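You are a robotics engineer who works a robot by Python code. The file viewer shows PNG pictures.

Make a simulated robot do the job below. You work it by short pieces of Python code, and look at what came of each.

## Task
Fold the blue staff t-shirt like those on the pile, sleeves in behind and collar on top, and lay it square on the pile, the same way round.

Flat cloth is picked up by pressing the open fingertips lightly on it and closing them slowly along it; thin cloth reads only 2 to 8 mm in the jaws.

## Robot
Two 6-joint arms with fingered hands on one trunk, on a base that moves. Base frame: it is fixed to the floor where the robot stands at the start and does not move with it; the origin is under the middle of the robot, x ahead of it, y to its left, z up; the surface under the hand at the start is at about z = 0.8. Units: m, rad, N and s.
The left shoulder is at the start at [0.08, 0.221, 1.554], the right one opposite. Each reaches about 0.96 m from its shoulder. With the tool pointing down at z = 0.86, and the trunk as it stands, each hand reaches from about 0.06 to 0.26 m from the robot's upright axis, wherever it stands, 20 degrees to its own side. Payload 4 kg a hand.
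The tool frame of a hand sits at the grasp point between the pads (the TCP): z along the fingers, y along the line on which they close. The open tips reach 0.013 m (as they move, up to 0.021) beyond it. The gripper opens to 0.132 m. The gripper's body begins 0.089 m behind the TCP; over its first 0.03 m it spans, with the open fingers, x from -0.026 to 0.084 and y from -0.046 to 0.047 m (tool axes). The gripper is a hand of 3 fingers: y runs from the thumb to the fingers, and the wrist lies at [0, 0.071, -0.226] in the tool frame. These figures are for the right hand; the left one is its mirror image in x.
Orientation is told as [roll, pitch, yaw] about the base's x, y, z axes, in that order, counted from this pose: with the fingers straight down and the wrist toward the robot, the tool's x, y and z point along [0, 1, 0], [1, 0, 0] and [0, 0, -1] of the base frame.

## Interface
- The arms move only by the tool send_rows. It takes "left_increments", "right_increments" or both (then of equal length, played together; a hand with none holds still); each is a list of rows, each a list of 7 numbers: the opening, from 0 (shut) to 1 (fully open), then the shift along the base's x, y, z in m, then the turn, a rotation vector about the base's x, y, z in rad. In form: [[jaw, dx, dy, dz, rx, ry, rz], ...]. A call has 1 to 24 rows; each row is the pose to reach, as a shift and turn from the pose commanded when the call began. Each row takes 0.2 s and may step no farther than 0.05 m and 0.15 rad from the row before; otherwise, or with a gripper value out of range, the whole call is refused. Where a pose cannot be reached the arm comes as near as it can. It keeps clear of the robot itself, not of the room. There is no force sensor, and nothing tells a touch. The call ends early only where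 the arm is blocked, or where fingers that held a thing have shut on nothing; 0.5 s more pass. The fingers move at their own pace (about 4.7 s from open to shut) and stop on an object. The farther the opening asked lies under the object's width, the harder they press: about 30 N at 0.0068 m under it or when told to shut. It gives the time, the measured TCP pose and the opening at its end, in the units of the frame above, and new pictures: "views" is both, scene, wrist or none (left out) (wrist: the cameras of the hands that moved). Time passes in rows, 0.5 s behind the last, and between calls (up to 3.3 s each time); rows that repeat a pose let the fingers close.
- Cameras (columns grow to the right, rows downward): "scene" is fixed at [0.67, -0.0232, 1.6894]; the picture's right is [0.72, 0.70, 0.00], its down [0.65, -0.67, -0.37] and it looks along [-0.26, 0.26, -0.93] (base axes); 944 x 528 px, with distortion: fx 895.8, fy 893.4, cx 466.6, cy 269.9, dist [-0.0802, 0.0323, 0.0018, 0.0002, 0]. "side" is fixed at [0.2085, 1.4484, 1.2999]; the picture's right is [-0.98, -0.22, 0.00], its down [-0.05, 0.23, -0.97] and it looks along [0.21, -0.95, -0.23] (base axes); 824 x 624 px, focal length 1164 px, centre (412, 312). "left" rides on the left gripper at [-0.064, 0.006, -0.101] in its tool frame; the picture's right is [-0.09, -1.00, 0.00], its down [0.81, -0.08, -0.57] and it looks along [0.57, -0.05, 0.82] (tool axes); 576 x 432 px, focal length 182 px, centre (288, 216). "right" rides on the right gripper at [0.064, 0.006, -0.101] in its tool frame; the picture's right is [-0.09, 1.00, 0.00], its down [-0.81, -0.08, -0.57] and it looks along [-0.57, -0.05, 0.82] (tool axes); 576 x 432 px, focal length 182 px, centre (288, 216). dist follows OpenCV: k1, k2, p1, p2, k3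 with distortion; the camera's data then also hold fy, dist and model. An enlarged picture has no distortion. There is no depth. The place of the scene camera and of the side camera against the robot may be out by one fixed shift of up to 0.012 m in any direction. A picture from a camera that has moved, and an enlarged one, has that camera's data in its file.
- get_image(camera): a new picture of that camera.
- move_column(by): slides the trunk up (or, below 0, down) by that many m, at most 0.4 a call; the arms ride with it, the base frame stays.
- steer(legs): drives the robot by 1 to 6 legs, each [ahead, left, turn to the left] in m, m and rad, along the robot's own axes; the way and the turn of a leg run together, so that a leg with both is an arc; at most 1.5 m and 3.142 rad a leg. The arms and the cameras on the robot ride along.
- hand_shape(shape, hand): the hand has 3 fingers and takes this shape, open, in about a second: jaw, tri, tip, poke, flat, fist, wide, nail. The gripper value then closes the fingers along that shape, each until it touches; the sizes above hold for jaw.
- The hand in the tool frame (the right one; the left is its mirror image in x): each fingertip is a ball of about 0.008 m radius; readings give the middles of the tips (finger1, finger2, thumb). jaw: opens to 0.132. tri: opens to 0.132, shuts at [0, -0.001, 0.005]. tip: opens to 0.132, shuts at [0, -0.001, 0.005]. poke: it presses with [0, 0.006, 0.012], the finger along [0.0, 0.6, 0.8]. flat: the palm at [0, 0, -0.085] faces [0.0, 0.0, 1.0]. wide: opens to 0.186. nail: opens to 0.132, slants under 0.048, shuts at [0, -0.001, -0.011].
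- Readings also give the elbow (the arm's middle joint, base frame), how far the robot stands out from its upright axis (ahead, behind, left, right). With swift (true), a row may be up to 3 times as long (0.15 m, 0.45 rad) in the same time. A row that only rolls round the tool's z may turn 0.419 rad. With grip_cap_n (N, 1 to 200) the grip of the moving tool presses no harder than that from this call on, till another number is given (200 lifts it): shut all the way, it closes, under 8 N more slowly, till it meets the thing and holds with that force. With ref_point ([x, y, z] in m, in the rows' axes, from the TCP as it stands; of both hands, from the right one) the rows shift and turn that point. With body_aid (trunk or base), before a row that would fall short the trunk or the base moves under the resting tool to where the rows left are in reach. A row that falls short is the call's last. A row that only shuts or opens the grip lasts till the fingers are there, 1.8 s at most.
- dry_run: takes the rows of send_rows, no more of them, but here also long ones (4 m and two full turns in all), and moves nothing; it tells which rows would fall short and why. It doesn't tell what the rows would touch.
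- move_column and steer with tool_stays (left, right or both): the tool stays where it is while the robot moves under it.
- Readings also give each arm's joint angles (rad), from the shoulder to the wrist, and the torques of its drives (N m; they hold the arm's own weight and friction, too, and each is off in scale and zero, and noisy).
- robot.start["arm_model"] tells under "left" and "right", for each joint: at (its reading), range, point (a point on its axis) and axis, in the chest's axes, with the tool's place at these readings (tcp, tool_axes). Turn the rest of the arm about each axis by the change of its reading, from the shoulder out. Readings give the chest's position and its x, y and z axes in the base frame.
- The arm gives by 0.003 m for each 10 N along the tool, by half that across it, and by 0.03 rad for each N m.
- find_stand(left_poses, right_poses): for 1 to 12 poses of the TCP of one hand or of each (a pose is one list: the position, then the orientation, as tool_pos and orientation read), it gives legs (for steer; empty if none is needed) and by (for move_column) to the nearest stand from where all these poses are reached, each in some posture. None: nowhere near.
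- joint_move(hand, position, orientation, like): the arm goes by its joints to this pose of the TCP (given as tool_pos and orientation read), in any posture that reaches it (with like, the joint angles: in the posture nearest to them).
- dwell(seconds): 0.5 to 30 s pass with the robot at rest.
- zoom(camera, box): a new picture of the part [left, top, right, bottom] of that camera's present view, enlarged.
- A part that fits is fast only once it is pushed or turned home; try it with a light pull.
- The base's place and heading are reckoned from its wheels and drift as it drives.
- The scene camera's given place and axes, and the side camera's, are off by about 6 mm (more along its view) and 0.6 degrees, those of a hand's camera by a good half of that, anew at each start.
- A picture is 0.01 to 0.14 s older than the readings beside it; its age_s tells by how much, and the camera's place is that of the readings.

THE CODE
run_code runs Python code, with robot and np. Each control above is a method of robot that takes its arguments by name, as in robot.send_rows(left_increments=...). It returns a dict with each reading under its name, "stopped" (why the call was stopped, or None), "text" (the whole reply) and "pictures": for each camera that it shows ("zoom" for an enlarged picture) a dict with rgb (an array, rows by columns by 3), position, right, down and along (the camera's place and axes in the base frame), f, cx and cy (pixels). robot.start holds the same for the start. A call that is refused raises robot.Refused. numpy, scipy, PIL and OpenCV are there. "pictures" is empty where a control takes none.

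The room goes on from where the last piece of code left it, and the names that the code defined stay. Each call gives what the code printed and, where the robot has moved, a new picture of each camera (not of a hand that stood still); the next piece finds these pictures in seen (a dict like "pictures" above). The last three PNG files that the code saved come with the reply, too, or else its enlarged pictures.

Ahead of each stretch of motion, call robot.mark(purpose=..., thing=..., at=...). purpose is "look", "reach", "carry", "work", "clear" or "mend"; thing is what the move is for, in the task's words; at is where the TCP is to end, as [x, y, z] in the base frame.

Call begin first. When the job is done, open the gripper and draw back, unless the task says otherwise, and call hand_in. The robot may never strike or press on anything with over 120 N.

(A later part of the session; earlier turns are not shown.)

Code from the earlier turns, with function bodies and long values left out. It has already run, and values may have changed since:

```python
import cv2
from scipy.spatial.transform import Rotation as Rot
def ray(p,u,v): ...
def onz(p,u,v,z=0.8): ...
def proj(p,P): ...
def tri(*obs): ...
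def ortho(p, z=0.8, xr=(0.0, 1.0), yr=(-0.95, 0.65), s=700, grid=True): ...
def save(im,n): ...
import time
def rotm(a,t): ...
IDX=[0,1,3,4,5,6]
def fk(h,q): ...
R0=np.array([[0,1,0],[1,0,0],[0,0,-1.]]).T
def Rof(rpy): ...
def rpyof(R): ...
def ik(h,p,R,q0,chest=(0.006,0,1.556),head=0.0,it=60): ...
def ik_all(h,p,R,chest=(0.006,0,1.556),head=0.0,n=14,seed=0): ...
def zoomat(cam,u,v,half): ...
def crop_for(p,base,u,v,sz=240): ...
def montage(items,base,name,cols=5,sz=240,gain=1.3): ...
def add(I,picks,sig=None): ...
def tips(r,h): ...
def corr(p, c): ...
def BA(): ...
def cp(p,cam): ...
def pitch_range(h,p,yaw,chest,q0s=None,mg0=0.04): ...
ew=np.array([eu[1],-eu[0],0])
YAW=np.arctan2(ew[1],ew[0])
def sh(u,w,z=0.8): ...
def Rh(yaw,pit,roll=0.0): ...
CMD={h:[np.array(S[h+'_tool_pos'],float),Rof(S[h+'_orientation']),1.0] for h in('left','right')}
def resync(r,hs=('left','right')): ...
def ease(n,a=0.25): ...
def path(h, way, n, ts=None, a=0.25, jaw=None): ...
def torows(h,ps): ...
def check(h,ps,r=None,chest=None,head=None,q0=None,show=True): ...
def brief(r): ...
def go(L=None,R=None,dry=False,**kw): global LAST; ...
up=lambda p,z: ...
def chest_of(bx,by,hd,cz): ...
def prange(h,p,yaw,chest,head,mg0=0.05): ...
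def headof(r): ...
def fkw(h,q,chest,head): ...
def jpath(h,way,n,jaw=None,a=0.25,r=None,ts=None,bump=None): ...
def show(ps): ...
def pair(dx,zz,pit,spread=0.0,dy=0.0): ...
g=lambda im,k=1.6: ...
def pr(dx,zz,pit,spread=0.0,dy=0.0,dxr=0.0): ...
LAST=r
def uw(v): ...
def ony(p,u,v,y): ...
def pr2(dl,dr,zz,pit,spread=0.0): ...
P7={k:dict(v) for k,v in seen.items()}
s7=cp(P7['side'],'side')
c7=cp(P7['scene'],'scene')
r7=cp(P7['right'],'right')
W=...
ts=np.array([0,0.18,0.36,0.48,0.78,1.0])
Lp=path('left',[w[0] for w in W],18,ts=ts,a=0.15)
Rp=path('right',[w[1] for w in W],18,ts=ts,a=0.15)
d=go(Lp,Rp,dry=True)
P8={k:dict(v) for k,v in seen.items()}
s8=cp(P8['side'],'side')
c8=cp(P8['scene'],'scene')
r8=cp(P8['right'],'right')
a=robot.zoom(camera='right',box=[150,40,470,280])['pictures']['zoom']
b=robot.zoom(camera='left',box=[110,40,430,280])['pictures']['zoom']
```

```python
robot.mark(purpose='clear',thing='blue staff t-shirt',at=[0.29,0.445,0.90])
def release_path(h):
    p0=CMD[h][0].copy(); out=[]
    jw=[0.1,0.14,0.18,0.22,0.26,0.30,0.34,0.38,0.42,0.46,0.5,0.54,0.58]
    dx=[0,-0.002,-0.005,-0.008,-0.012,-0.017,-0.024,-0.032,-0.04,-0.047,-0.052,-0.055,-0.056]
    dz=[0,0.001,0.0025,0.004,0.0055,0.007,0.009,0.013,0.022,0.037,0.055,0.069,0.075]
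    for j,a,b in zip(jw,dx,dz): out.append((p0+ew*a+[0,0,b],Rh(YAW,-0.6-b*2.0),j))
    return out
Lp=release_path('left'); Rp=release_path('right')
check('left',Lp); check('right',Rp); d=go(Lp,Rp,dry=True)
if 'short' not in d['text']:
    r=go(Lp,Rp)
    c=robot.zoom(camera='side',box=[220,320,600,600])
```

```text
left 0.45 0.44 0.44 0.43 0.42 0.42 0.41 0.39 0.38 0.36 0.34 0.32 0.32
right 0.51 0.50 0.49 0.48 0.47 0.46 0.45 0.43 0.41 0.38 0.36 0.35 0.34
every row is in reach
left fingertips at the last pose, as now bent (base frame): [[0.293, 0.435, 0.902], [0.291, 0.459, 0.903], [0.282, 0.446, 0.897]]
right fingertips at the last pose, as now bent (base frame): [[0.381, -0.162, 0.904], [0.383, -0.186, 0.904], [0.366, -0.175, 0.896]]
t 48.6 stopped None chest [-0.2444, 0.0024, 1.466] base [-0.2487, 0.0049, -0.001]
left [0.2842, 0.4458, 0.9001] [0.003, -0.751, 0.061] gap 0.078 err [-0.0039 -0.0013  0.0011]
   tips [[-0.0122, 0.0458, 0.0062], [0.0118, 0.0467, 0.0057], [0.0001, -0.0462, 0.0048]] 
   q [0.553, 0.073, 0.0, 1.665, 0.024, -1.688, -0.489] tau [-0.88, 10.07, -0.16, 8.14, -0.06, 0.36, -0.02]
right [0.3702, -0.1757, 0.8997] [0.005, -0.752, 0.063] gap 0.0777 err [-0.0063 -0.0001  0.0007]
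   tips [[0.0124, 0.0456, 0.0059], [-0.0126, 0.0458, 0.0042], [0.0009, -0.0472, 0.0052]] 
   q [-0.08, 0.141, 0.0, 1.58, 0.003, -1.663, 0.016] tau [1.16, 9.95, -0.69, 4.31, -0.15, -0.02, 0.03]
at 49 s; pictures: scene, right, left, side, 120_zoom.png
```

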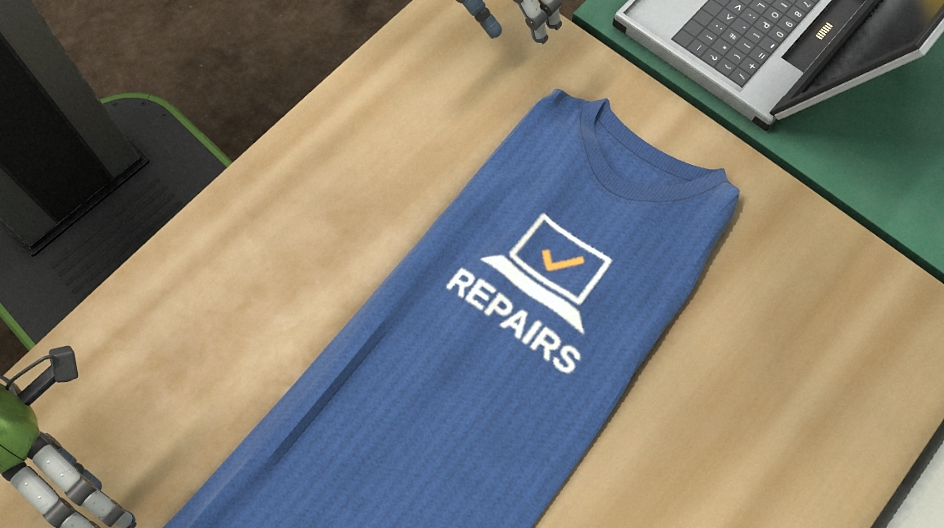

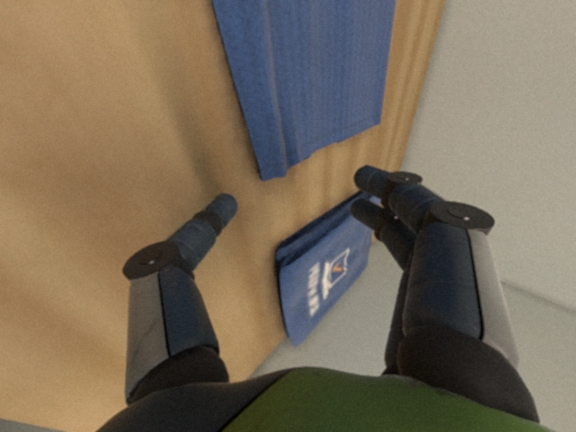

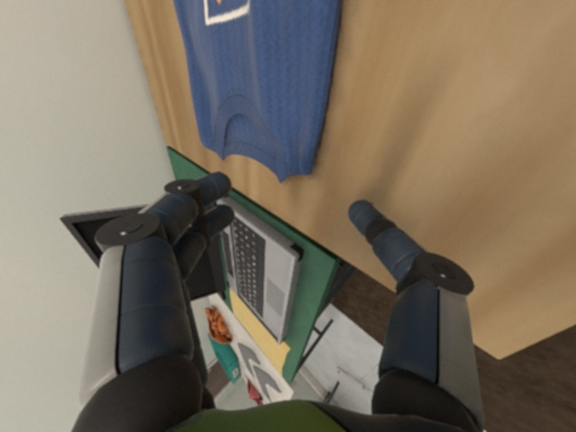

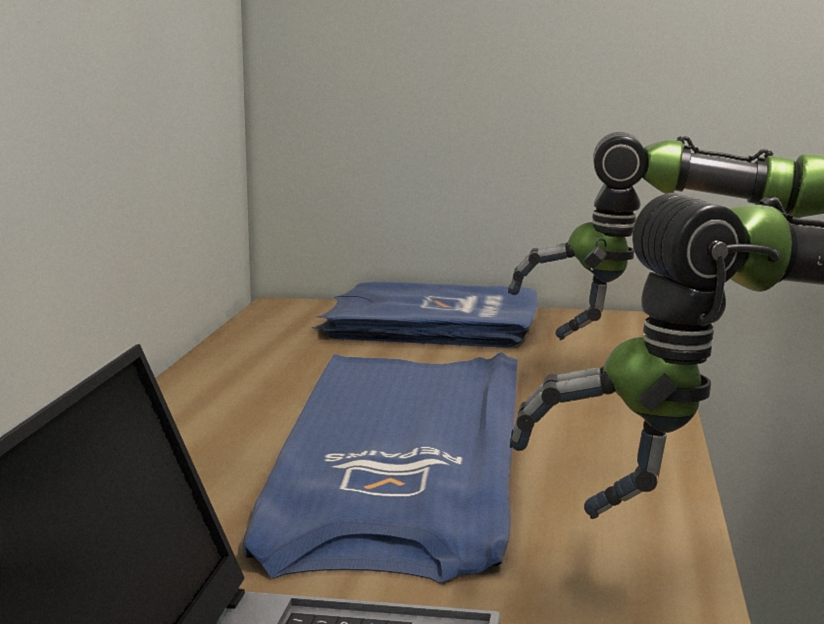

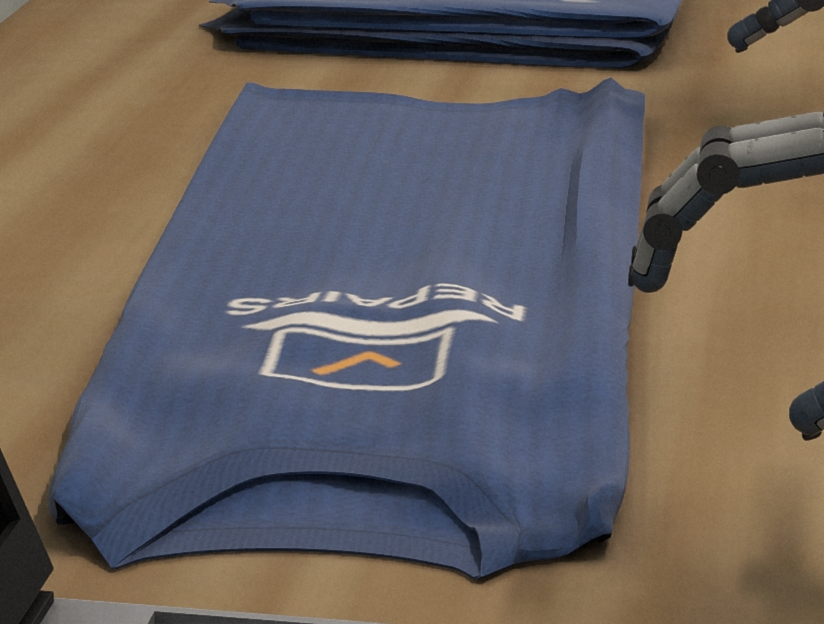

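```python
P9={k:dict(v) for k,v in seen.items()}
s9=cp(P9['side'],'side'); c9=cp(P9['scene'],'scene'); r9=cp(P9['right'],'right'); l9=cp(P9['left'],'left')
print('hemN',tri((s9,517,362),(r9,262,181))); print('hemF',tri((s9,333,355),(r9,381,123)))
print('neckN',tri((c9,607,98),(s9,441,583),(l9,281,182))); print('neckF',tri((c9,724,168),(s9,272,577),(l9,223,160)))
print('baseL',tri((c9,480,258),(s9,449,469)),'baseR',tri((c9,585,333),(s9,333,470)))
def bluemask(im):
    im=im.astype(float); return (im[...,2]>im[...,0]*1.25)&(im[...,2]>im[...,1]*1.08)&(im[...,2]>35)
xr=(0.25,0.8); yr=(-0.25,0.58); s=1000
o=ortho(c9,z=0.812,xr=xr,yr=yr,s=s,grid=False); m=bluemask(o)
o2=ortho(s9,z=0.812,xr=xr,yr=yr,s=s,grid=False); m2=bluemask(o2)
for y in (0.48,0.44,0.4,0.35,0.3,0.25,0.2,0.15,0.1,0.05,0,-0.05,-0.1,-0.15):
    c=int(round((yr[1]-y)*s)); a=np.where(m[:,c])[0]; b=np.where(m2[:,c])[0]
    print(y,'scene',round(xr[1]-a.max()/s,3),round(xr[1]-a.min()/s,3),'side',round(xr[1]-b.max()/s,3),round(xr[1]-b.min()/s,3))
save(ortho(c9,z=0.812,xr=xr,yr=yr,s=1200),'o.png')
print('base outline')
for zz in (0.2,0.25,0.3):
    print(zz,[ (onz(c9,*uv,zz)-[-0.2487,0.0049,0]).round(3)[:2].tolist() for uv in [(135,94),(175,108),(230,163),(0,305),(33,347),(31,250),(148,158)]])
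print('table left corner',onz(l9,499,359,0.8))
a=robot.zoom(camera='scene',box=[130,250,560,528])['pictures']['zoom']; save(g(a['rgb'],1.2),'a.png')
```

```text
hemN (array([ 0.4075711 , -0.19306892,  0.81201404]), [0.0005, 0.0005])
hemF (array([ 0.68019077, -0.16165939,  0.81540406]), [0.0005, 0.0005])
neckN (array([0.38387359, 0.49863371, 0.80252028]), [0.0008, 0.001, 0.0008])
neckF (array([0.53715826, 0.52213725, 0.80260749]), [0.0008, 0.0009, 0.0013])
baseL (array([0.4239636 , 0.24908917, 0.81359757]), [0.0013, 0.0013]) baseR (array([0.55542358, 0.26663172, 0.80756954]), [0.0009, 0.0009])
0.48 scene 0.379 0.579 side 0.347 0.58
0.44 scene 0.334 0.587 side 0.338 0.589
0.4 scene 0.338 0.598 side 0.339 0.597
0.35 scene 0.344 0.609 side 0.345 0.607
0.3 scene 0.352 0.615 side 0.264 0.615
0.25 scene 0.358 0.624 side 0.361 0.623
0.2 scene 0.365 0.633 side 0.366 0.63
0.15 scene 0.371 0.641 side 0.359 0.637
0.1 scene 0.377 0.648 side 0.377 0.645
0.05 scene 0.383 0.614 side 0.352 0.652
0 scene 0.388 0.564 side 0.347 0.659
-0.05 scene 0.393 0.514 side 0.394 0.666
-0.1 scene 0.398 0.464 side 0.4 0.672
-0.15 scene 0.402 0.415 side 0.406 0.678
base outline
0.2 [[-0.232, 0.203], [-0.148, 0.239], [0.025, 0.237], [-0.052, -0.241], [0.057, -0.243], [-0.101, -0.138], [-0.097, 0.134]]
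0.25 [[-0.194, 0.196], [-0.113, 0.231], [0.055, 0.229], [-0.019, -0.233], [0.086, -0.236], [-0.067, -0.134], [-0.063, 0.129]]
0.3 [[-0.155, 0.188], [-0.077, 0.222], [0.085, 0.22], [0.013, -0.226], [0.115, -0.228], [-0.032, -0.13], [-0.029, 0.123]]
table left corner [0.11237452 0.54393306 0.8       ]
at 49 s; pictures: o.png, a.png
```

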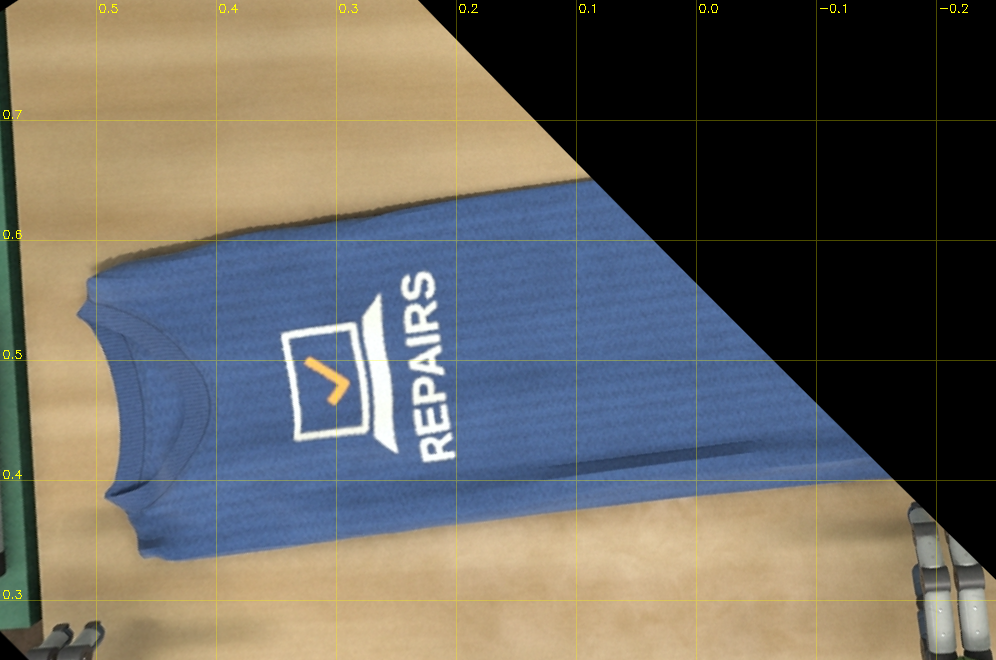

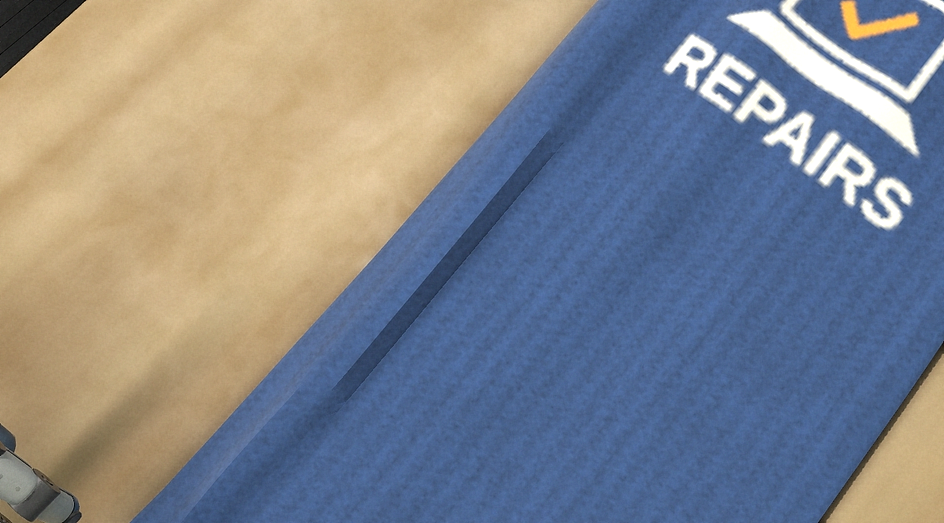

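```python
A2=np.radians(7.3); eu2=np.array([-np.sin(A2),np.cos(A2),0]); ew2=np.array([np.cos(A2),np.sin(A2),0])
C2=np.array([0.5063,0.147,0.8]); HS=0.097
def Rt(yawdir,tilt,flip=False,lean=0.0):
    # yawdir: base angle of the collar direction; tilt<0: fingers point to the collar side; lean>0: fingers point to the pair's right
    R=Rot.from_euler('z',yawdir).as_matrix()@Rot.from_euler('y',tilt).as_matrix()@Rot.from_euler('x',-lean).as_matrix()
    return R@(Rot.from_euler('z',np.pi).as_matrix() if flip else np.eye(3))@R0
def segd(a,b,c,d):
    s=np.linspace(0,1,12)[:,None]; P=a+(b-a)*s; Q=c+(d-c)*s
    return np.linalg.norm(P[:,None]-Q[None],axis=-1).min()
def caps(h,pts,p,R):
    sg=1 if h=='right' else -1
    return [(pts[1],pts[2],0.075),(pts[2],pts[2],0.095),(pts[2],pts[4],0.055),(pts[4],pts[4],0.07),(pts[4],p+R@[0,0,-0.11],0.05),(p+R@[0,0,-0.1],p+R@[sg*0.066,0.006,-0.101],0.02),(p+R@[0,0,-0.1],p,0.028)]
def clear(a,b): return min(segd(x[0],x[1],y[0],y[1])-x[2]-y[2] for x in a for y in b)
nW=np.array([-np.sin(0.054),np.cos(0.054),0]); pW=np.array([0.976,-0.609,0])
def wallclear(a): return min(min((x[0]-pW)@nW,(x[1]-pW)@nW)-x[2] for x in a)
def seedq(h,flip,R,p,ch,hd):
    best=None
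    for q6 in ((-2.2,-1.2,0,1.2,2.2)):
        q,e,mg,pts=ik(h,p,R,[0,0.3,1.2,0,-1.3,q6],ch,hd,it=50)
        if e<5e-4 and q[4]<0 and abs(q[3])<2.0 and (best is None or mg>best[1]): best=(q,mg,pts)
    return best
YG=A2+np.pi/2
t0=time.time()
for (bx,by,hd,cz) in [(0,0.05,15,1.466),(0,0.0,25,1.466),(0.02,-0.05,35,1.466),(0.02,-0.1,45,1.466),(0.02,0.0,25,1.52),(0.02,-0.05,40,1.52)]:
    ch=chest_of(bx,by,np.radians(hd),cz); res={}
    for h,sg in(('left',-1),('right',1)):
        for flip in(False,True):
            p=up(C2+ew2*HS*sg,0.82); R=Rt(YG,0,flip); b=seedq(h,flip,R,p,ch,np.radians(hd))
            res[h,flip]=(b,caps(h,b[2],p,R)) if b else None
    s=''
    for fl,fr in((False,False),(False,True),(True,True)):
        a,b=res['left',fl],res['right',fr]
        s+=' | '+('%.2f %.2f cl %.3f'%(a[0][1],b[0][1],clear(a[1],b[1])) if a and b else 'no '+('L' if not a else '')+('R' if not b else ''))
    print((bx,by,hd,cz),s)
print(time.time()-t0)
```

```text
(0, 0.05, 15, 1.466)  | no R | 0.66 0.79 cl 0.058 | 0.10 0.79 cl -0.042
(0, 0.0, 25, 1.466)  | 0.59 0.37 cl 0.013 | 0.59 0.80 cl 0.058 | 0.19 0.80 cl -0.036
(0.02, -0.05, 35, 1.466)  | 0.52 0.25 cl 0.013 | 0.52 0.81 cl 0.058 | 0.27 0.81 cl -0.028
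(0.02, -0.1, 45, 1.466)  | 0.48 0.22 cl 0.017 | 0.48 0.83 cl 0.058 | 0.39 0.83 cl -0.022
(0.02, 0.0, 25, 1.52)  | no R | 0.71 0.81 cl 0.058 | 0.31 0.81 cl -0.017
(0.02, -0.05, 40, 1.52)  | 0.66 0.28 cl 0.022 | 0.66 0.93 cl 0.058 | 0.46 0.93 cl -0.018
0.5200145244598389
at 49 s; pictures: none, as the robot has not moved
```

```python
AP=np.radians(4.8); ep=np.array([np.cos(AP),np.sin(AP),0]); en=np.array([-np.sin(AP),np.cos(AP),0])
PF=np.array([0.419,-0.4555,0.84])   # middle of the pile's fold edge
def evalpair(cen,yd,tl,tr,ch,hd,lean=0.0,leanl=0.0,hs=None):
    hs=HS if hs is None else hs
    right=np.array([np.sin(yd),-np.cos(yd),0]); out=[]
    for h,sg,fl,t,ln in(('left',-1,False,tl,leanl),('right',1,True,tr,lean)):
        p=cen+right*hs*sg; R=Rt(yd,t,fl,ln); b=seedq(h,fl,R,p,ch,hd)
        out.append((b,caps(h,b[2],p,R)) if b else None)
    if None in out: return 'no '+('L' if not out[0] else '')+('R' if not out[1] else '')
    return 'mg %.2f %.2f cl %.3f wall %.3f q6 %.1f %.1f'%(out[0][0][1],out[1][0][1],clear(out[0][1],out[1][1]),wallclear(out[1][1]),out[0][0][0][5],out[1][0][0][5])
print(Rt(0,0,False,0.3)[:,2])
for cz in (1.466,1.586):
    hd=np.radians(20); ch=chest_of(0,0.04,hd,cz); print('lift, chest',cz)
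    for zz,t in[(0.9,0),(0.9,-0.3),(1.0,-0.3),(1.0,-0.6),(1.1,-0.6),(1.1,-0.9),(1.2,-0.6),(1.2,-0.9),(1.2,-1.2)]:
        print('  ',zz,t,evalpair(up(C2,zz),YG,t,t,ch,hd))
for (bx,by,hd,cz) in [(-0.03,-0.22,-15,1.586),(-0.03,-0.22,-15,1.52),(-0.03,-0.22,-15,1.466),(0.0,-0.15,-25,1.52)]:
    ch=chest_of(bx,by,np.radians(hd),cz); print('lay',bx,by,hd,cz)
    for d,zz,t in[(0.35,1.2,-0.9),(0.35,1.2,-1.15),(0.2,1.02,-0.85),(0.045,0.865,-0.65)]:
        print('  ',d,zz,t,evalpair(up(PF+ep*d,zz),AP,t,t,ch,np.radians(hd),lean=0.3))
```

```text
[ 0.         -0.29552021 -0.95533649]
lift, chest 1.466
   0.9 0 mg 0.46 0.57 cl 0.058 wall 0.437 q6 1.9 1.9
   0.9 -0.3 mg 0.40 0.60 cl 0.051 wall 0.437 q6 2.1 1.7
   1.0 -0.3 mg 0.14 0.44 cl 0.045 wall 0.437 q6 2.2 2.0
   1.0 -0.6 mg 0.05 0.49 cl 0.037 wall 0.437 q6 2.2 1.8
   1.1 -0.6 no L
   1.1 -0.9 no L
   1.2 -0.6 no L
   1.2 -0.9 no L
   1.2 -1.2 no L
lift, chest 1.586
   0.9 0 mg 0.74 0.77 cl 0.058 wall 0.437 q6 1.7 1.6
   0.9 -0.3 mg 0.73 0.68 cl 0.053 wall 0.437 q6 1.9 1.3
   1.0 -0.3 mg 0.45 0.63 cl 0.050 wall 0.437 q6 2.1 1.7
   1.0 -0.6 mg 0.39 0.59 cl 0.015 wall 0.437 q6 2.2 1.4
   1.1 -0.6 mg 0.11 0.50 cl 0.037 wall 0.437 q6 2.2 1.7
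   1.1 -0.9 mg 0.05 0.47 cl 0.001 wall 0.434 q6 2.2 1.5
   1.2 -0.6 no L
   1.2 -0.9 no L
   1.2 -1.2 no L
lay -0.03 -0.22 -15 1.586
   0.35 1.2 -0.9 mg 0.28 0.78 cl 0.024 wall 0.041 q6 0.6 -2.2
   0.35 1.2 -1.15 no R
   0.2 1.02 -0.85 no R
   0.045 0.865 -0.65 no R
lay -0.03 -0.22 -15 1.52
   0.35 1.2 -0.9 mg 0.13 0.10 cl 0.024 wall 0.041 q6 0.6 -2.9
   0.35 1.2 -1.15 no R
   0.2 1.02 -0.85 mg 0.30 1.12 cl 0.024 wall 0.036 q6 0.8 -1.7
   0.045 0.865 -0.65 no R
lay -0.03 -0.22 -15 1.466
   0.35 1.2 -0.9 no R
   0.35 1.2 -1.15 mg 0.22 1.16 cl 0.024 wall 0.040 q6 0.6 -1.8
   0.2 1.02 -0.85 mg 0.16 0.09 cl 0.024 wall 0.036 q6 0.8 -2.9
   0.045 0.865 -0.65 mg 0.33 0.15 cl 0.024 wall 0.032 q6 1.0 2.9
lay 0.0 -0.15 -25 1.52
   0.35 1.2 -0.9 mg 0.06 0.09 cl 0.024 wall 0.041 q6 0.7 2.9
   0.35 1.2 -1.15 no R
   0.2 1.02 -0.85 mg 0.27 1.02 cl 0.024 wall 0.036 q6 0.9 1.1
   0.045 0.865 -0.65 no R
at 49 s; pictures: none, as the robot has not moved
```

```python
def evalA(cen,yd,t,ch,hd,lean=0.0,leanl=None,hs=0.104,full=False):
    leanl=lean if leanl is None else leanl
    right=np.array([np.sin(yd),-np.cos(yd),0]); out=[]
    for h,sg,ln in(('left',-1,leanl),('right',1,lean)):
        p=cen+right*hs*sg; R=Rt(yd,t,False,ln)
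        q,e,mg,pts=ik(h,p,R,[0,0.3,1.2,0,-1.4,0.8 if h=='left' else -0.8],ch,hd,it=60)
        out.append((mg if e<5e-4 else -e,caps(h,pts,p,R),q))
    res=(round(float(out[0][0]),2),round(float(out[1][0]),2),round(float(clear(out[0][1],out[1][1])),3),round(float(wallclear(out[1][1])),3))
    return (res,out) if full else res
rows=[]
for bx in (0.0,0.04):
  for by in (-0.2,-0.14,-0.08,-0.02):
    for hd in (30,45,60):
      for cz in (1.466,1.53):
        H=np.radians(hd); ch=chest_of(bx,by,H,cz)
        a=evalA(up(C2,0.82),YG,0,ch,H)
        if min(a[:2])<0.08: continue
        ch2=chest_of(bx,by,H,1.586)
        b=evalA(up(C2,1.10),YG,-0.7,ch2,H); c=evalA(up(C2,1.2),YG,-1.0,ch2,H); c2=evalA(up(C2,1.2),YG-0.35,-1.0,ch2,H); c3=evalA(up(C2,1.2),YG,-0.9,ch2,H,lean=0.3)
        print((bx,by,hd,cz),a[:3],b[:3],c[:3],c2[:3],c3[:3])
for (bx,by,hd,cz) in [(0.0,-0.2,-15,1.586),(0.0,-0.2,-15,1.53),(0.0,-0.15,-25,1.586),(0.0,-0.2,-30,1.586)]:
    H=np.radians(hd); ch=chest_of(bx,by,H,cz); print('lay',bx,by,hd,cz,[evalA(up(PF+ep*d,zz),AP,t,ch,H,lean=0.2) for d,zz,t in[(0.35,1.2,-1.0),(0.2,1.02,-0.85),(0.045,0.865,-0.65)]])
```

```text
(0.0, -0.14, 60, 1.466) (0.57, 0.21, 0.022) (0.22, 0.07, -0.023) (0.02, -0.0, -0.016) (0.05, 0.02, 0.025) (0.13, 0.09, -0.0)
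(0.0, -0.08, 45, 1.466) (0.52, 0.26, 0.021) (0.14, 0.08, -0.028) (-0.03, 0.0, -0.02) (-0.02, 0.02, 0.022) (0.04, 0.1, -0.005)
(0.0, -0.08, 60, 1.466) (0.59, 0.16, 0.005) (0.22, 0.04, -0.038) (0.01, -0.03, -0.026) (0.03, -0.01, 0.01) (0.12, 0.06, -0.022)
(0.0, -0.02, 30, 1.466) (0.56, 0.38, 0.023) (0.09, 0.11, -0.039) (-0.07, 0.02, -0.028) (-0.06, 0.04, 0.015) (-0.01, 0.12, -0.015)
(0.0, -0.02, 45, 1.466) (0.59, 0.2, 0.003) (0.16, 0.05, -0.043) (-0.03, -0.02, -0.03) (-0.03, -0.01, 0.007) (0.04, 0.07, -0.026)
(0.0, -0.02, 45, 1.53) (0.76, 0.45, 0.026) (0.16, 0.05, -0.043) (-0.03, -0.02, -0.03) (-0.03, -0.01, 0.007) (0.04, 0.07, -0.026)
(0.0, -0.02, 60, 1.466) (0.64, 0.16, -0.012) (0.24, 0.02, -0.055) (0.02, -0.05, -0.059) (0.02, -0.03, -0.024) (0.11, 0.03, -0.047)
(0.04, -0.2, 60, 1.466) (0.44, 0.25, 0.036) (0.15, 0.07, 0.0) (-0.01, 0.03, 0.002) (0.03, 0.05, 0.036) (0.1, 0.1, 0.023)
(0.04, -0.14, 45, 1.466) (0.4, 0.32, 0.036) (0.08, 0.09, -0.004) (-0.05, 0.04, -0.002) (-0.03, 0.06, 0.036) (0.01, 0.11, 0.018)
(0.04, -0.14, 60, 1.466) (0.46, 0.12, 0.026) (0.15, 0.04, -0.013) (-0.02, -0.01, -0.007) (0.0, 0.01, 0.032) (0.08, 0.07, 0.009)
(0.04, -0.14, 60, 1.53) (0.37, 0.4, 0.036) (0.15, 0.04, -0.013) (-0.02, -0.01, -0.007) (0.0, 0.01, 0.032) (0.08, 0.07, 0.009)
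(0.04, -0.08, 45, 1.466) (0.47, 0.16, 0.023) (0.09, 0.05, -0.018) (-0.06, -0.01, -0.01) (-0.04, 0.01, 0.029) (-0.0, 0.08, 0.005)
(0.04, -0.08, 60, 1.466) (0.5, 0.09, 0.012) (0.15, 0.02, -0.029) (-0.02, -0.03, -0.022) (-0.01, -0.01, 0.014) (0.06, 0.05, -0.013)
(0.04, -0.08, 60, 1.53) (0.58, 0.29, 0.024) (0.15, 0.02, -0.029) (-0.02, -0.03, -0.022) (-0.01, -0.01, 0.014) (0.06, 0.05, -0.013)
(0.04, -0.02, 30, 1.466) (0.55, 0.23, 0.018) (0.05, 0.07, -0.028) (-0.09, -0.0, -0.016) (-0.08, 0.02, 0.023) (-0.03, 0.09, -0.006)
(0.04, -0.02, 45, 1.466) (0.55, 0.12, 0.008) (0.11, 0.03, -0.034) (-0.06, -0.03, -0.022) (-0.05, -0.01, 0.013) (-0.01, 0.05, -0.018)
(0.04, -0.02, 45, 1.53) (0.71, 0.33, 0.023) (0.11, 0.03, -0.034) (-0.06, -0.03, -0.022) (-0.05, -0.01, 0.013) (-0.01, 0.05, -0.018)
(0.04, -0.02, 60, 1.466) (0.57, 0.11, -0.004) (0.17, 0.0, -0.047) (-0.03, -0.05, -0.06) (-0.02, -0.03, -0.023) (0.05, 0.03, -0.046)
(0.04, -0.02, 60, 1.53) (0.66, 0.28, 0.008) (0.17, 0.0, -0.047) (-0.03, -0.05, -0.06) (-0.02, -0.03, -0.023) (0.05, 0.03, -0.046)
lay 0.0 -0.2 -15 1.586 [(0.36, 0.47, 0.043, 0.059), (0.55, 0.55, 0.043, 0.055), (0.8, 0.69, 0.043, 0.051)]
lay 0.0 -0.2 -15 1.53 [(0.22, 0.34, 0.043, 0.059), (0.39, 0.39, 0.043, 0.055), (0.63, 0.52, 0.043, 0.051)]
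lay 0.0 -0.15 -25 1.586 [(0.33, 0.63, 0.043, 0.059), (0.54, 0.64, 0.043, 0.055), (0.82, 0.75, 0.043, 0.051)]
lay 0.0 -0.2 -30 1.586 [(0.27, 0.65, 0.043, 0.059), (0.51, 0.65, 0.043, 0.055), (0.79, 0.75, 0.043, 0.051)]
at 49 s; pictures: none, as the robot has not moved
```

```python
def caps(h,pts,p,R):
    sg=1 if h=='right' else -1
    return [(pts[1],pts[2],0.06),(pts[2],pts[2],0.075),(pts[2],pts[4],0.042),(pts[4],pts[4],0.062),(pts[4],p+R@[0,0,-0.11],0.042),(p+R@[0,0,-0.1],p+R@[sg*0.066,0.006,-0.101],0.02),(p+R@[0,0,-0.1],p,0.028)]
for (bx,by,hd) in [(0.02,-0.10,45),(0.02,-0.13,50),(0.02,-0.15,55),(0.0,-0.10,50)]:
    H=np.radians(hd); ch=chest_of(bx,by,H,1.466); ch2=chest_of(bx,by,H,1.586)
    print((bx,by,hd),'hover',evalA(up(C2,0.85),YG,0,ch,H)[:3],'grasp',evalA(up(C2,0.82),YG,0,ch,H)[:3])
    fw=np.array([0.95,0.3,0])
    print('   ',[evalA(up(C2+fw*f,zz),YG-dy,t,ch2,H)[:3] for f,zz,dy,t in[(0,0.94,0,0),(0.01,1.0,0.03,-0.3),(0.03,1.07,0.15,-0.6),(0.06,1.14,0.35,-0.88),(0.10,1.21,0.6,-1.12)]])
    print('   find_stand',) if False else None
for (bx,by,hd,cz) in [(0.0,-0.2,-10,1.586),(0.0,-0.17,-15,1.586),(-0.02,-0.2,-5,1.586)]:
    H=np.radians(hd); ch=chest_of(bx,by,H,cz); print('lay',bx,by,hd,cz,[evalA(up(PF+ep*d,zz),AP,t,ch,H,lean=0.0) for d,zz,t in[(0.35,1.2,-1.1),(0.2,1.02,-0.85),(0.045,0.865,-0.65)]])
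```

```text
(0.02, -0.1, 45) hover (0.4, 0.13, 0.036) grasp (0.47, 0.25, 0.036)
    [(0.47, 0.25, 0.036), (0.35, 0.15, 0.023), (0.19, 0.11, 0.023), (0.11, 0.13, 0.036), (0.17, 0.23, 0.036)]
(0.02, -0.13, 50) hover (0.38, 0.13, 0.036) grasp (0.46, 0.25, 0.036)
    [(0.46, 0.25, 0.036), (0.35, 0.14, 0.027), (0.2, 0.1, 0.027), (0.14, 0.13, 0.036), (0.23, 0.23, 0.036)]
(0.02, -0.15, 55) hover (0.39, 0.12, 0.036) grasp (0.47, 0.23, 0.036)
    [(0.47, 0.23, 0.036), (0.36, 0.13, 0.028), (0.23, 0.1, 0.028), (0.18, 0.13, 0.036), (0.27, 0.23, 0.036)]
(0.0, -0.1, 50) hover (0.44, 0.13, 0.036) grasp (0.52, 0.24, 0.036)
    [(0.52, 0.24, 0.036), (0.4, 0.15, 0.017), (0.24, 0.11, 0.016), (0.17, 0.13, 0.034), (0.24, 0.22, 0.036)]
lay 0.0 -0.2 -10 1.586 [(0.44, 0.51, 0.036, 0.023), (0.49, 0.5, 0.036, 0.02), (0.73, 0.65, 0.036, 0.016)]
lay 0.0 -0.17 -15 1.586 [(0.43, 0.56, 0.036, 0.023), (0.49, 0.53, 0.036, 0.02), (0.74, 0.67, 0.036, 0.016)]
lay -0.02 -0.2 -5 1.586 [(0.54, 0.51, 0.036, 0.023), (0.56, 0.5, 0.036, 0.02), (0.78, 0.65, 0.036, 0.016)]
at 49 s; pictures: none, as the robot has not moved
```

```python
def leg_to(bx,by,hd,r=None):
    r=r or LAST; x,y,t=r['robot x, y, heading']; th=hd-t
    d=rotm([0,0,1],-t-th/2)[:2,:2]@np.array([bx-x,by-y]); k=1 if abs(th)<1e-6 else (th/2)/np.sin(th/2)
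    return [float(d[0]*k),float(d[1]*k),float(th)]
leg=leg_to(0.02,-0.13,np.radians(50)); print(leg)
q=np.array(LAST['left_joint angles'])[IDX]; ok=True
for s in np.linspace(0,1,6)[1:]:
    th=leg[2]*s; d=rotm([0,0,1],th/2)[:2,:2]@np.array(leg[:2])*s*np.sin(th/2)/(th/2)
    q,e,mg,pts=ik('left',CMD['left'][0],CMD['left'][1],q,chest_of(-0.2487+d[0],0.0049+d[1],th,1.466),th); print(round(e,4),round(mg,2),q.round(2)); ok&=(e<5e-4 and mg>0.02)
if ok:
    robot.mark(purpose='reach',thing='blue staff t-shirt',at=[0.609,0.16,0.85])
    r=robot.steer(legs=[leg],tool_stays='left'); LAST=r; resync(r); brief(r)
```

```text
[0.1927020215159443, -0.24339243069331282, 0.8736646259971648]
0.0 0.33 [ 0.44  0.13  1.59  0.03 -1.68 -0.55]
0.0 0.33 [ 0.34  0.17  1.54  0.03 -1.67 -0.62]
0.0 0.34 [ 0.24  0.2   1.51  0.03 -1.67 -0.7 ]
0.0 0.34 [ 0.14  0.21  1.48  0.04 -1.66 -0.77]
0.0 0.34 [ 0.04  0.22  1.47  0.04 -1.66 -0.85]
t 56.3 stopped None chest [0.0233, -0.1255, 1.466] base [0.0186, -0.1279, 0.877]
left [0.2826, 0.4512, 0.9005] [-0.002, -0.747, 0.065] gap 0.078 err [0. 0. 0.]
   tips [[-0.0122, 0.0458, 0.0062], [0.0118, 0.0467, 0.0057], [0.0001, -0.0462, 0.0048]] 
   q [0.049, 0.216, 0.0, 1.489, 0.038, -1.67, -0.857] tau [-0.55, 13.28, 0.05, 8.02, 0.14, 0.2, -0.1]
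right [0.5532, 0.2321, 0.8993] [0.007, -0.752, 0.937] gap 0.0777 err [0. 0. 0.]
   tips [[0.0124, 0.0456, 0.0059], [-0.0126, 0.0458, 0.0042], [0.0009, -0.0472, 0.0052]] 
   q [-0.08, 0.14, 0.0, 1.581, 0.003, -1.663, 0.016] tau [0.66, 10.01, -0.52, 4.3, -0.2, -0.04, 0.0]
at 56 s; pictures: scene, right, left, side
```

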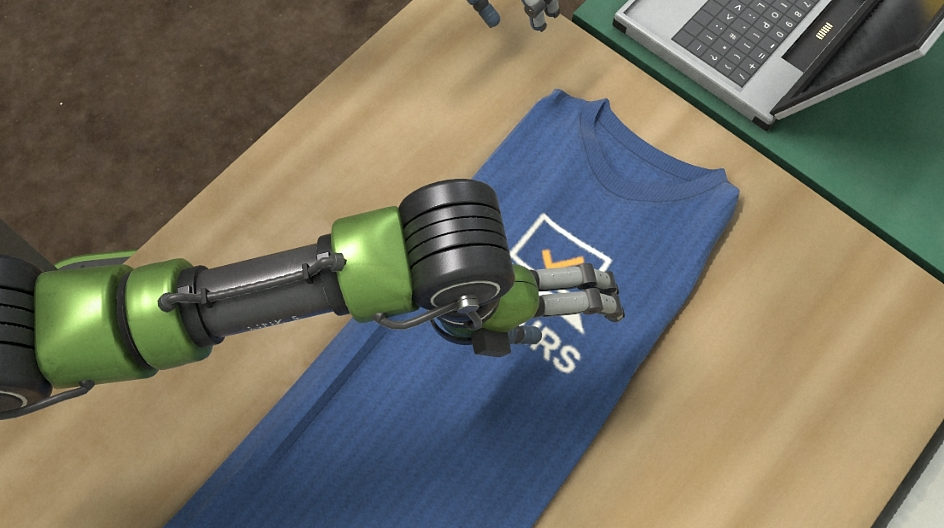

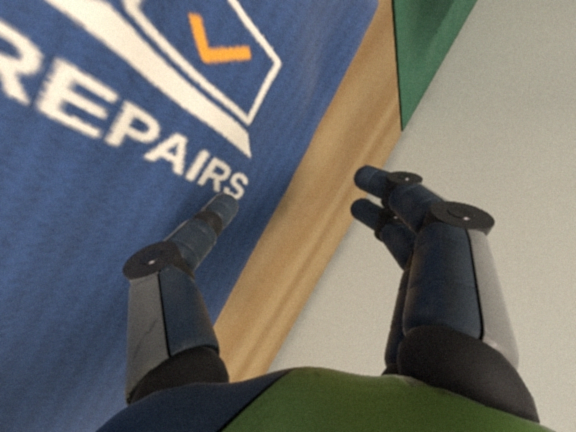

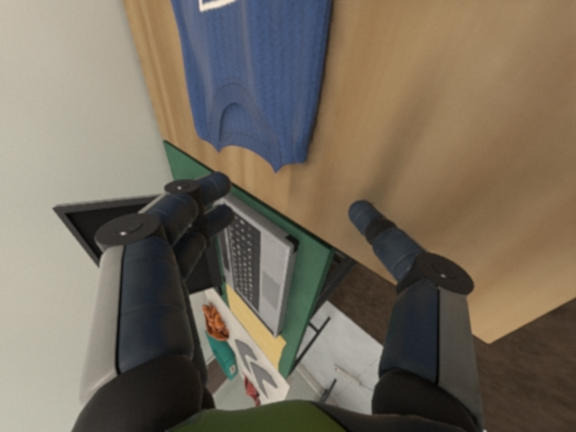

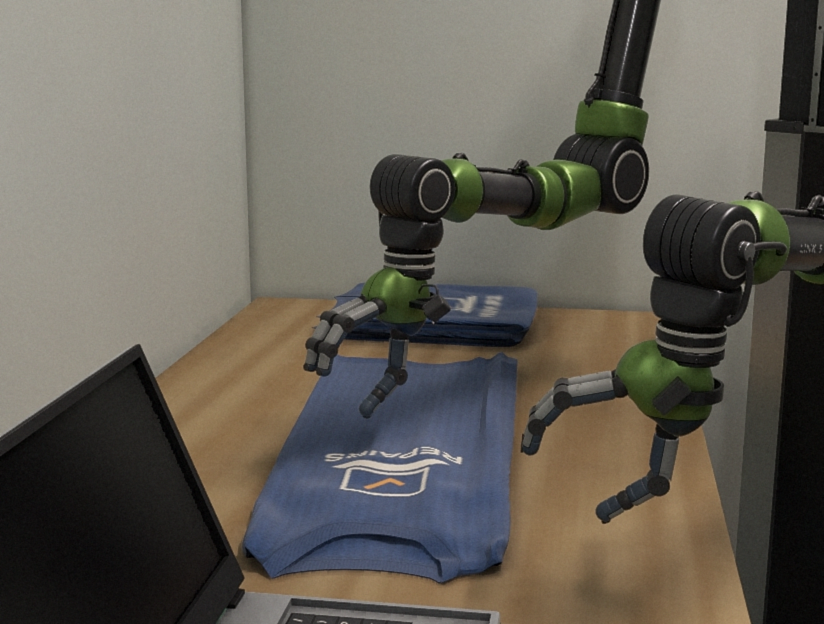

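```python
P10={k:dict(v) for k,v in seen.items()}
s10=cp(P10['side'],'side'); c10=cp(P10['scene'],'scene'); r10=cp(P10['right'],'right'); l10=cp(P10['left'],'left')
print('neckN',onz(l10,276,170,0.8025).round(4),'was',onz(l9,281,182,0.8025).round(4))
print('neckF',onz(l10,218,151,0.8026).round(4),'was',onz(l9,223,160,0.8026).round(4))
print('baseR',onz(r10,252,158,0.8076).round(4),'scrTR',onz(r10,281,64,0.808).round(4),onz(c9,612,260,0.808).round(4))
I10=montage([('Lth','side',604,515),('Rth','side',366,410),('Lth','scene',493,19),('Rth','scene',535,335)],P10,'m1.png',cols=4,sz=300,gain=1.6)
for i,(lab,cam,p,x0,y0) in enumerate(I10):
    t=tips(LAST,'left' if lab[0]=='L' else 'right')[2]; print(lab,cam,(proj(cp(p,cam),t)-[x0,y0]).round(1),'mm/px',round(1000*np.linalg.norm(t-p['position'])/p['f'],3))
```

```text
neckN [0.393  0.4894 0.8025] was [0.383  0.4978 0.8025]
neckF [0.5466 0.5132 0.8026] was [0.5347 0.5208 0.8026]
baseR [0.5657 0.2609 0.8076] scrTR [0.5357 0.3468 0.808 ] [0.5223 0.3476 0.808 ]
Lth side [ 99.1 118.9] mm/px 0.156
Rth side [134.9 137.7] mm/px 0.194
Lth scene [174.  179.4] mm/px 0.199
Rth scene [141.2 188.7] mm/px 0.164
at 56 s; pictures: m1.png
```

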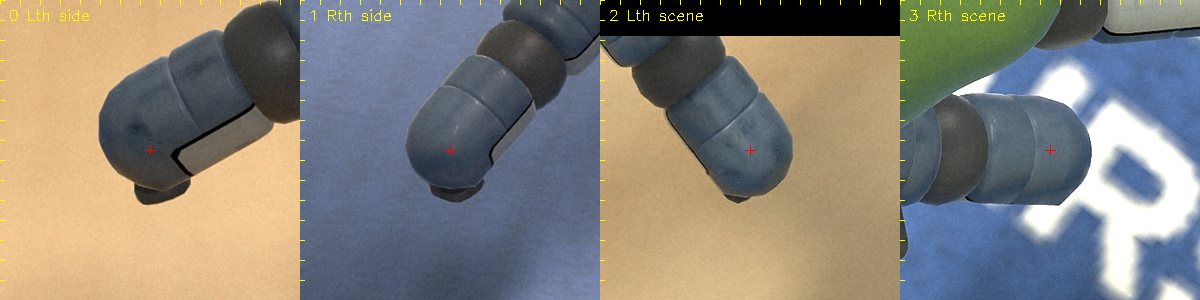

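```python
def obs(I,i,a,b):
    lab,cam,p,x0,y0=I[i]; return (cp(p,cam),x0+a,y0+b)
Lw,e1=tri(obs(I10,0,151,137),obs(I10,2,152,155)); Rw,e2=tri(obs(I10,1,148,147),obs(I10,3,143,154))
print(Lw.round(4),e1,(tips(LAST,'left')[2]-Lw).round(4)); print(Rw.round(4),e2,(tips(LAST,'right')[2]-Rw).round(4))
def fit2d(Wp,Op):
    Wp=np.array(Wp)[:,:2]; Op=np.array(Op)[:,:2]; a=Wp-Wp.mean(0); b=Op-Op.mean(0)
    th=np.arctan2((a[:,0]*b[:,1]-a[:,1]*b[:,0]).sum(),(a*b).sum()); Rm=rotm([0,0,1],th)
    t=np.r_[Op.mean(0),0]-Rm@np.r_[Wp.mean(0),0]
    print('th',round(th,4),'t',t.round(4),'res',((np.c_[Wp,np.zeros(len(Wp))]@Rm.T+t)[:,:2]-Op).round(4).tolist()); return th,t
TH,TT=fit2d([Lw,Rw,(0.3839,0.4986,0),(0.5372,0.5221,0),(0.5554,0.2666,0)],[tips(LAST,'left')[2],tips(LAST,'right')[2],(0.393,0.4894,0),(0.5466,0.5132,0),(0.5657,0.2609,0)])
def w2o(p): return rotm([0,0,1],TH)@np.asarray(p,float)+TT
print('C2 in wheel frame',w2o(C2))
```

```text
[0.2442 0.4513 0.8641] [0.0001, 0.0001] [ 0.0078 -0.002   0.0015]
[0.5303 0.2123 0.8631] [0.0, 0.0] [ 0.0038 -0.0046  0.0002]
th -0.0097 t [ 0.0043 -0.0017  0.    ] res [[0.0009, -0.0021], [0.0025, -0.0023], [0.0001, 0.0038], [-0.0, 0.002], [-0.0034, -0.0014]]
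C2 in wheel frame [0.51202435 0.14038684 0.8       ]
at 56 s; pictures: none, as the robot has not moved
```

```python
HS=0.103
G2L=w2o(C2-ew2*HS); G2R=w2o(C2+ew2*HS); YGo=YG+TH
def audit(Lp,Rp,wall=False):
    QL=check('left',Lp); QR=check('right',Rp)
    print('clear',[round(float(clear(caps('left',a[1],p[0],p[1]),caps('right',b[1],q[0],q[1]))),3) for a,b,p,q in zip(QL,QR,Lp,Rp)])
    low=lambda p: min((p[0]+p[1]@[x,y*(0.008+0.066*p[2]),0.005])[2] for x,y in((0.012,1),(-0.012,1),(0,-1)))-0.008
    print('lowest tip',[round(float(min(low(p),low(q))),3) for p,q in zip(Lp,Rp)])
    if wall: print('wall',[round(float(wallclear(caps('right',b[1],q[0],q[1]))),3) for b,q in zip(QR,Rp)])
Lp=jpath('left',[(up(G2L,0.845),Rt(YGo,0))],18,jaw=0.65)
Rp=jpath('right',[(up(G2R,0.845),Rt(YGo,0))],18,jaw=0.65)
show(Lp[::3]); show(Rp[::3]); audit(Lp,Rp); d=go(Lp,Rp,dry=True)
```

```text
[0.286 0.45  0.9  ] [-0.01 -0.75  0.09] 0.65
[0.329 0.432 0.898] [-0.14 -0.77  0.37] 0.65
[0.385 0.386 0.887] [-0.35 -0.67  0.84] 0.65
[0.417 0.318 0.869] [-0.39 -0.44  1.19] 0.65
[0.425 0.228 0.851] [-0.26 -0.19  1.45] 0.65
[0.414 0.146 0.845] [-0.05 -0.02  1.65] 0.65
[0.554 0.232 0.898] [-0.   -0.75  0.95] 0.65
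[0.566 0.229 0.882] [-0.08 -0.67  1.09] 0.65
[0.583 0.219 0.86 ] [-0.15 -0.51  1.29] 0.65
[0.597 0.202 0.846] [-0.15 -0.34  1.44] 0.65
[0.607 0.179 0.841] [-0.1  -0.16  1.57] 0.65
[0.613 0.157 0.844] [-0.02 -0.03  1.67] 0.65
left 0.34 0.34 0.34 0.35 0.35 0.36 0.36 0.37 0.37 0.38 0.38 0.39 0.39 0.40 0.40 0.40 0.40 0.40
right 0.34 0.33 0.32 0.31 0.30 0.29 0.27 0.26 0.24 0.23 0.21 0.20 0.18 0.17 0.16 0.15 0.14 0.14
clear [0.246, 0.236, 0.221, 0.202, 0.18, 0.159, 0.14, 0.122, 0.105, 0.09, 0.074, 0.06, 0.047, 0.036, 0.032, 0.032, 0.033, 0.034]
lowest tip [0.852, 0.849, 0.844, 0.839, 0.833, 0.827, 0.823, 0.82, 0.818, 0.817, 0.816, 0.817, 0.82, 0.823, 0.826, 0.829, 0.831, 0.832]
every row is in reach
left fingertips at the last pose, as now bent (base frame): [[0.416, 0.176, 0.839], [0.392, 0.173, 0.839], [0.415, 0.082, 0.84]]
right fingertips at the last pose, as now bent (base frame): [[0.596, 0.197, 0.839], [0.62, 0.2, 0.84], [0.619, 0.107, 0.84]]
at 56 s; pictures: scene, side
```

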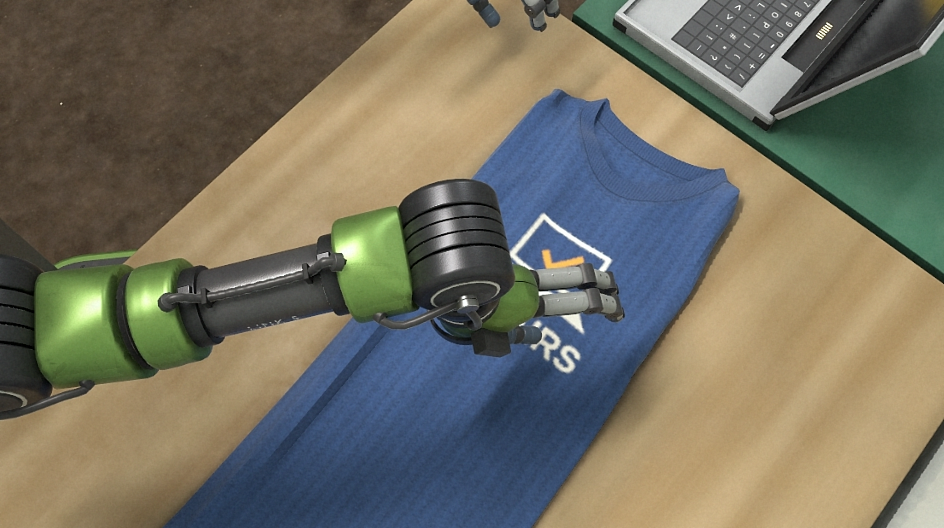

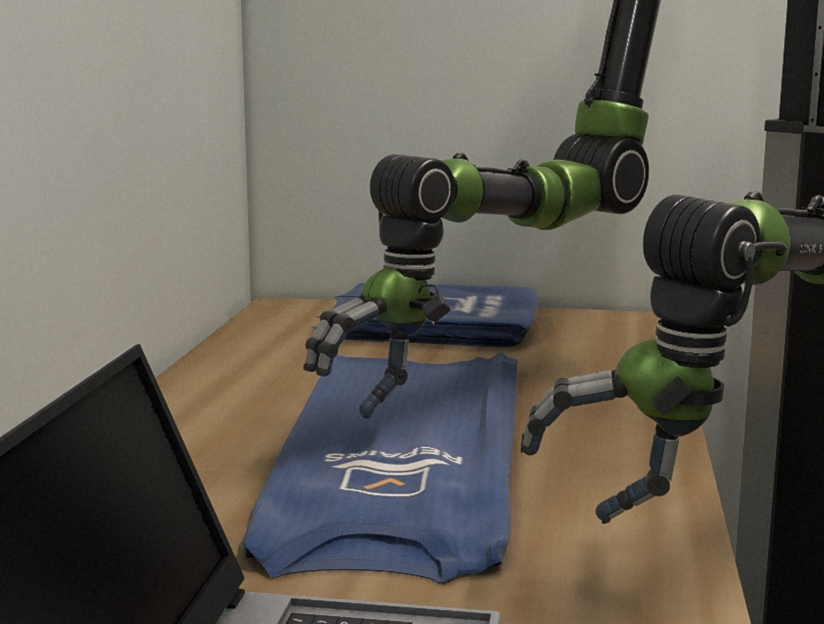

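```python
s=ease(18)
Lp=[(p[0]+[0,0,0.015*np.sin(np.pi*k)],p[1],p[2]) for p,k in zip(Lp,s)]
Rp=[(p[0]+[0,0,0.024*np.sin(np.pi*k)],p[1],p[2]) for p,k in zip(Rp,s)]
audit(Lp,Rp); d=go(Lp,Rp,dry=True)
if 'short' not in d['text']:
    robot.mark(purpose='reach',thing='blue staff t-shirt',at=[round(float(v),3) for v in up(G2R,0.845)])
    r=go(Lp,Rp)
    ims=[]
    for h,G in(('left',G2L),('right',G2R)):
        p=robot.get_image(camera=h)['pictures'][h]
        xr=(G[0]-0.12,G[0]+0.12); yr=(G[1]-0.12,G[1]+0.12); sc_=2000
        im=ortho(cp(p,h),z=0.810,xr=xr,yr=yr,s=sc_)
        for t in tips(r,h): cv2.circle(im,(int((yr[1]-t[1])*sc_),int((xr[1]-t[0])*sc_)),16,(255,0,0),1)
        ims.append(im[:479,:479])
    save(g(np.hstack(ims),1.4),'foot.png')
```

```text
left 0.34 0.33 0.33 0.33 0.32 0.32 0.32 0.32 0.33 0.34 0.34 0.36 0.37 0.38 0.39 0.40 0.40 0.40
right 0.34 0.32 0.31 0.28 0.26 0.23 0.21 0.19 0.17 0.16 0.15 0.14 0.14 0.14 0.14 0.14 0.14 0.14
clear [0.246, 0.236, 0.221, 0.202, 0.179, 0.158, 0.138, 0.12, 0.103, 0.087, 0.072, 0.057, 0.045, 0.035, 0.032, 0.032, 0.033, 0.034]
lowest tip [0.853, 0.852, 0.85, 0.849, 0.847, 0.846, 0.845, 0.843, 0.842, 0.84, 0.838, 0.836, 0.834, 0.833, 0.832, 0.832, 0.832, 0.832]
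every row is in reach
left fingertips at the last pose, as now bent (base frame): [[0.416, 0.176, 0.839], [0.392, 0.173, 0.839], [0.415, 0.082, 0.84]]
right fingertips at the last pose, as now bent (base frame): [[0.596, 0.197, 0.839], [0.62, 0.2, 0.84], [0.619, 0.107, 0.84]]
t 61.1 stopped None chest [0.0243, -0.1263, 1.466] base [0.0186, -0.1278, 0.877]
left [0.4093, 0.1282, 0.8445] [0.0, 0.002, 1.686] gap 0.0856 err [-0.0004 -0.0001 -0.0005]
   tips [[-0.012, 0.0509, 0.0055], [0.0116, 0.0505, 0.0056], [-0.0001, -0.0516, 0.0042]] 
   q [-0.634, 0.375, 0.0, 1.133, 0.693, -1.602, 1.429] tau [-0.27, 15.38, -0.22, 7.76, 0.43, 0.07, -0.1]
right [0.6139, 0.1533, 0.8452] [0.002, 0.002, 1.689] gap 0.0877 err [-0.0004  0.0008  0.0002]
   tips [[0.0122, 0.0516, 0.0071], [-0.0122, 0.0515, 0.0048], [0.0004, -0.0518, 0.0047]] 
   q [0.005, 0.562, 0.0, 0.836, -0.515, -1.878, -0.852] tau [0.68, 15.85, -0.8, 3.26, -0.5, -0.49, 0.04]
at 61 s; pictures: scene, right, left, side, foot.png
```

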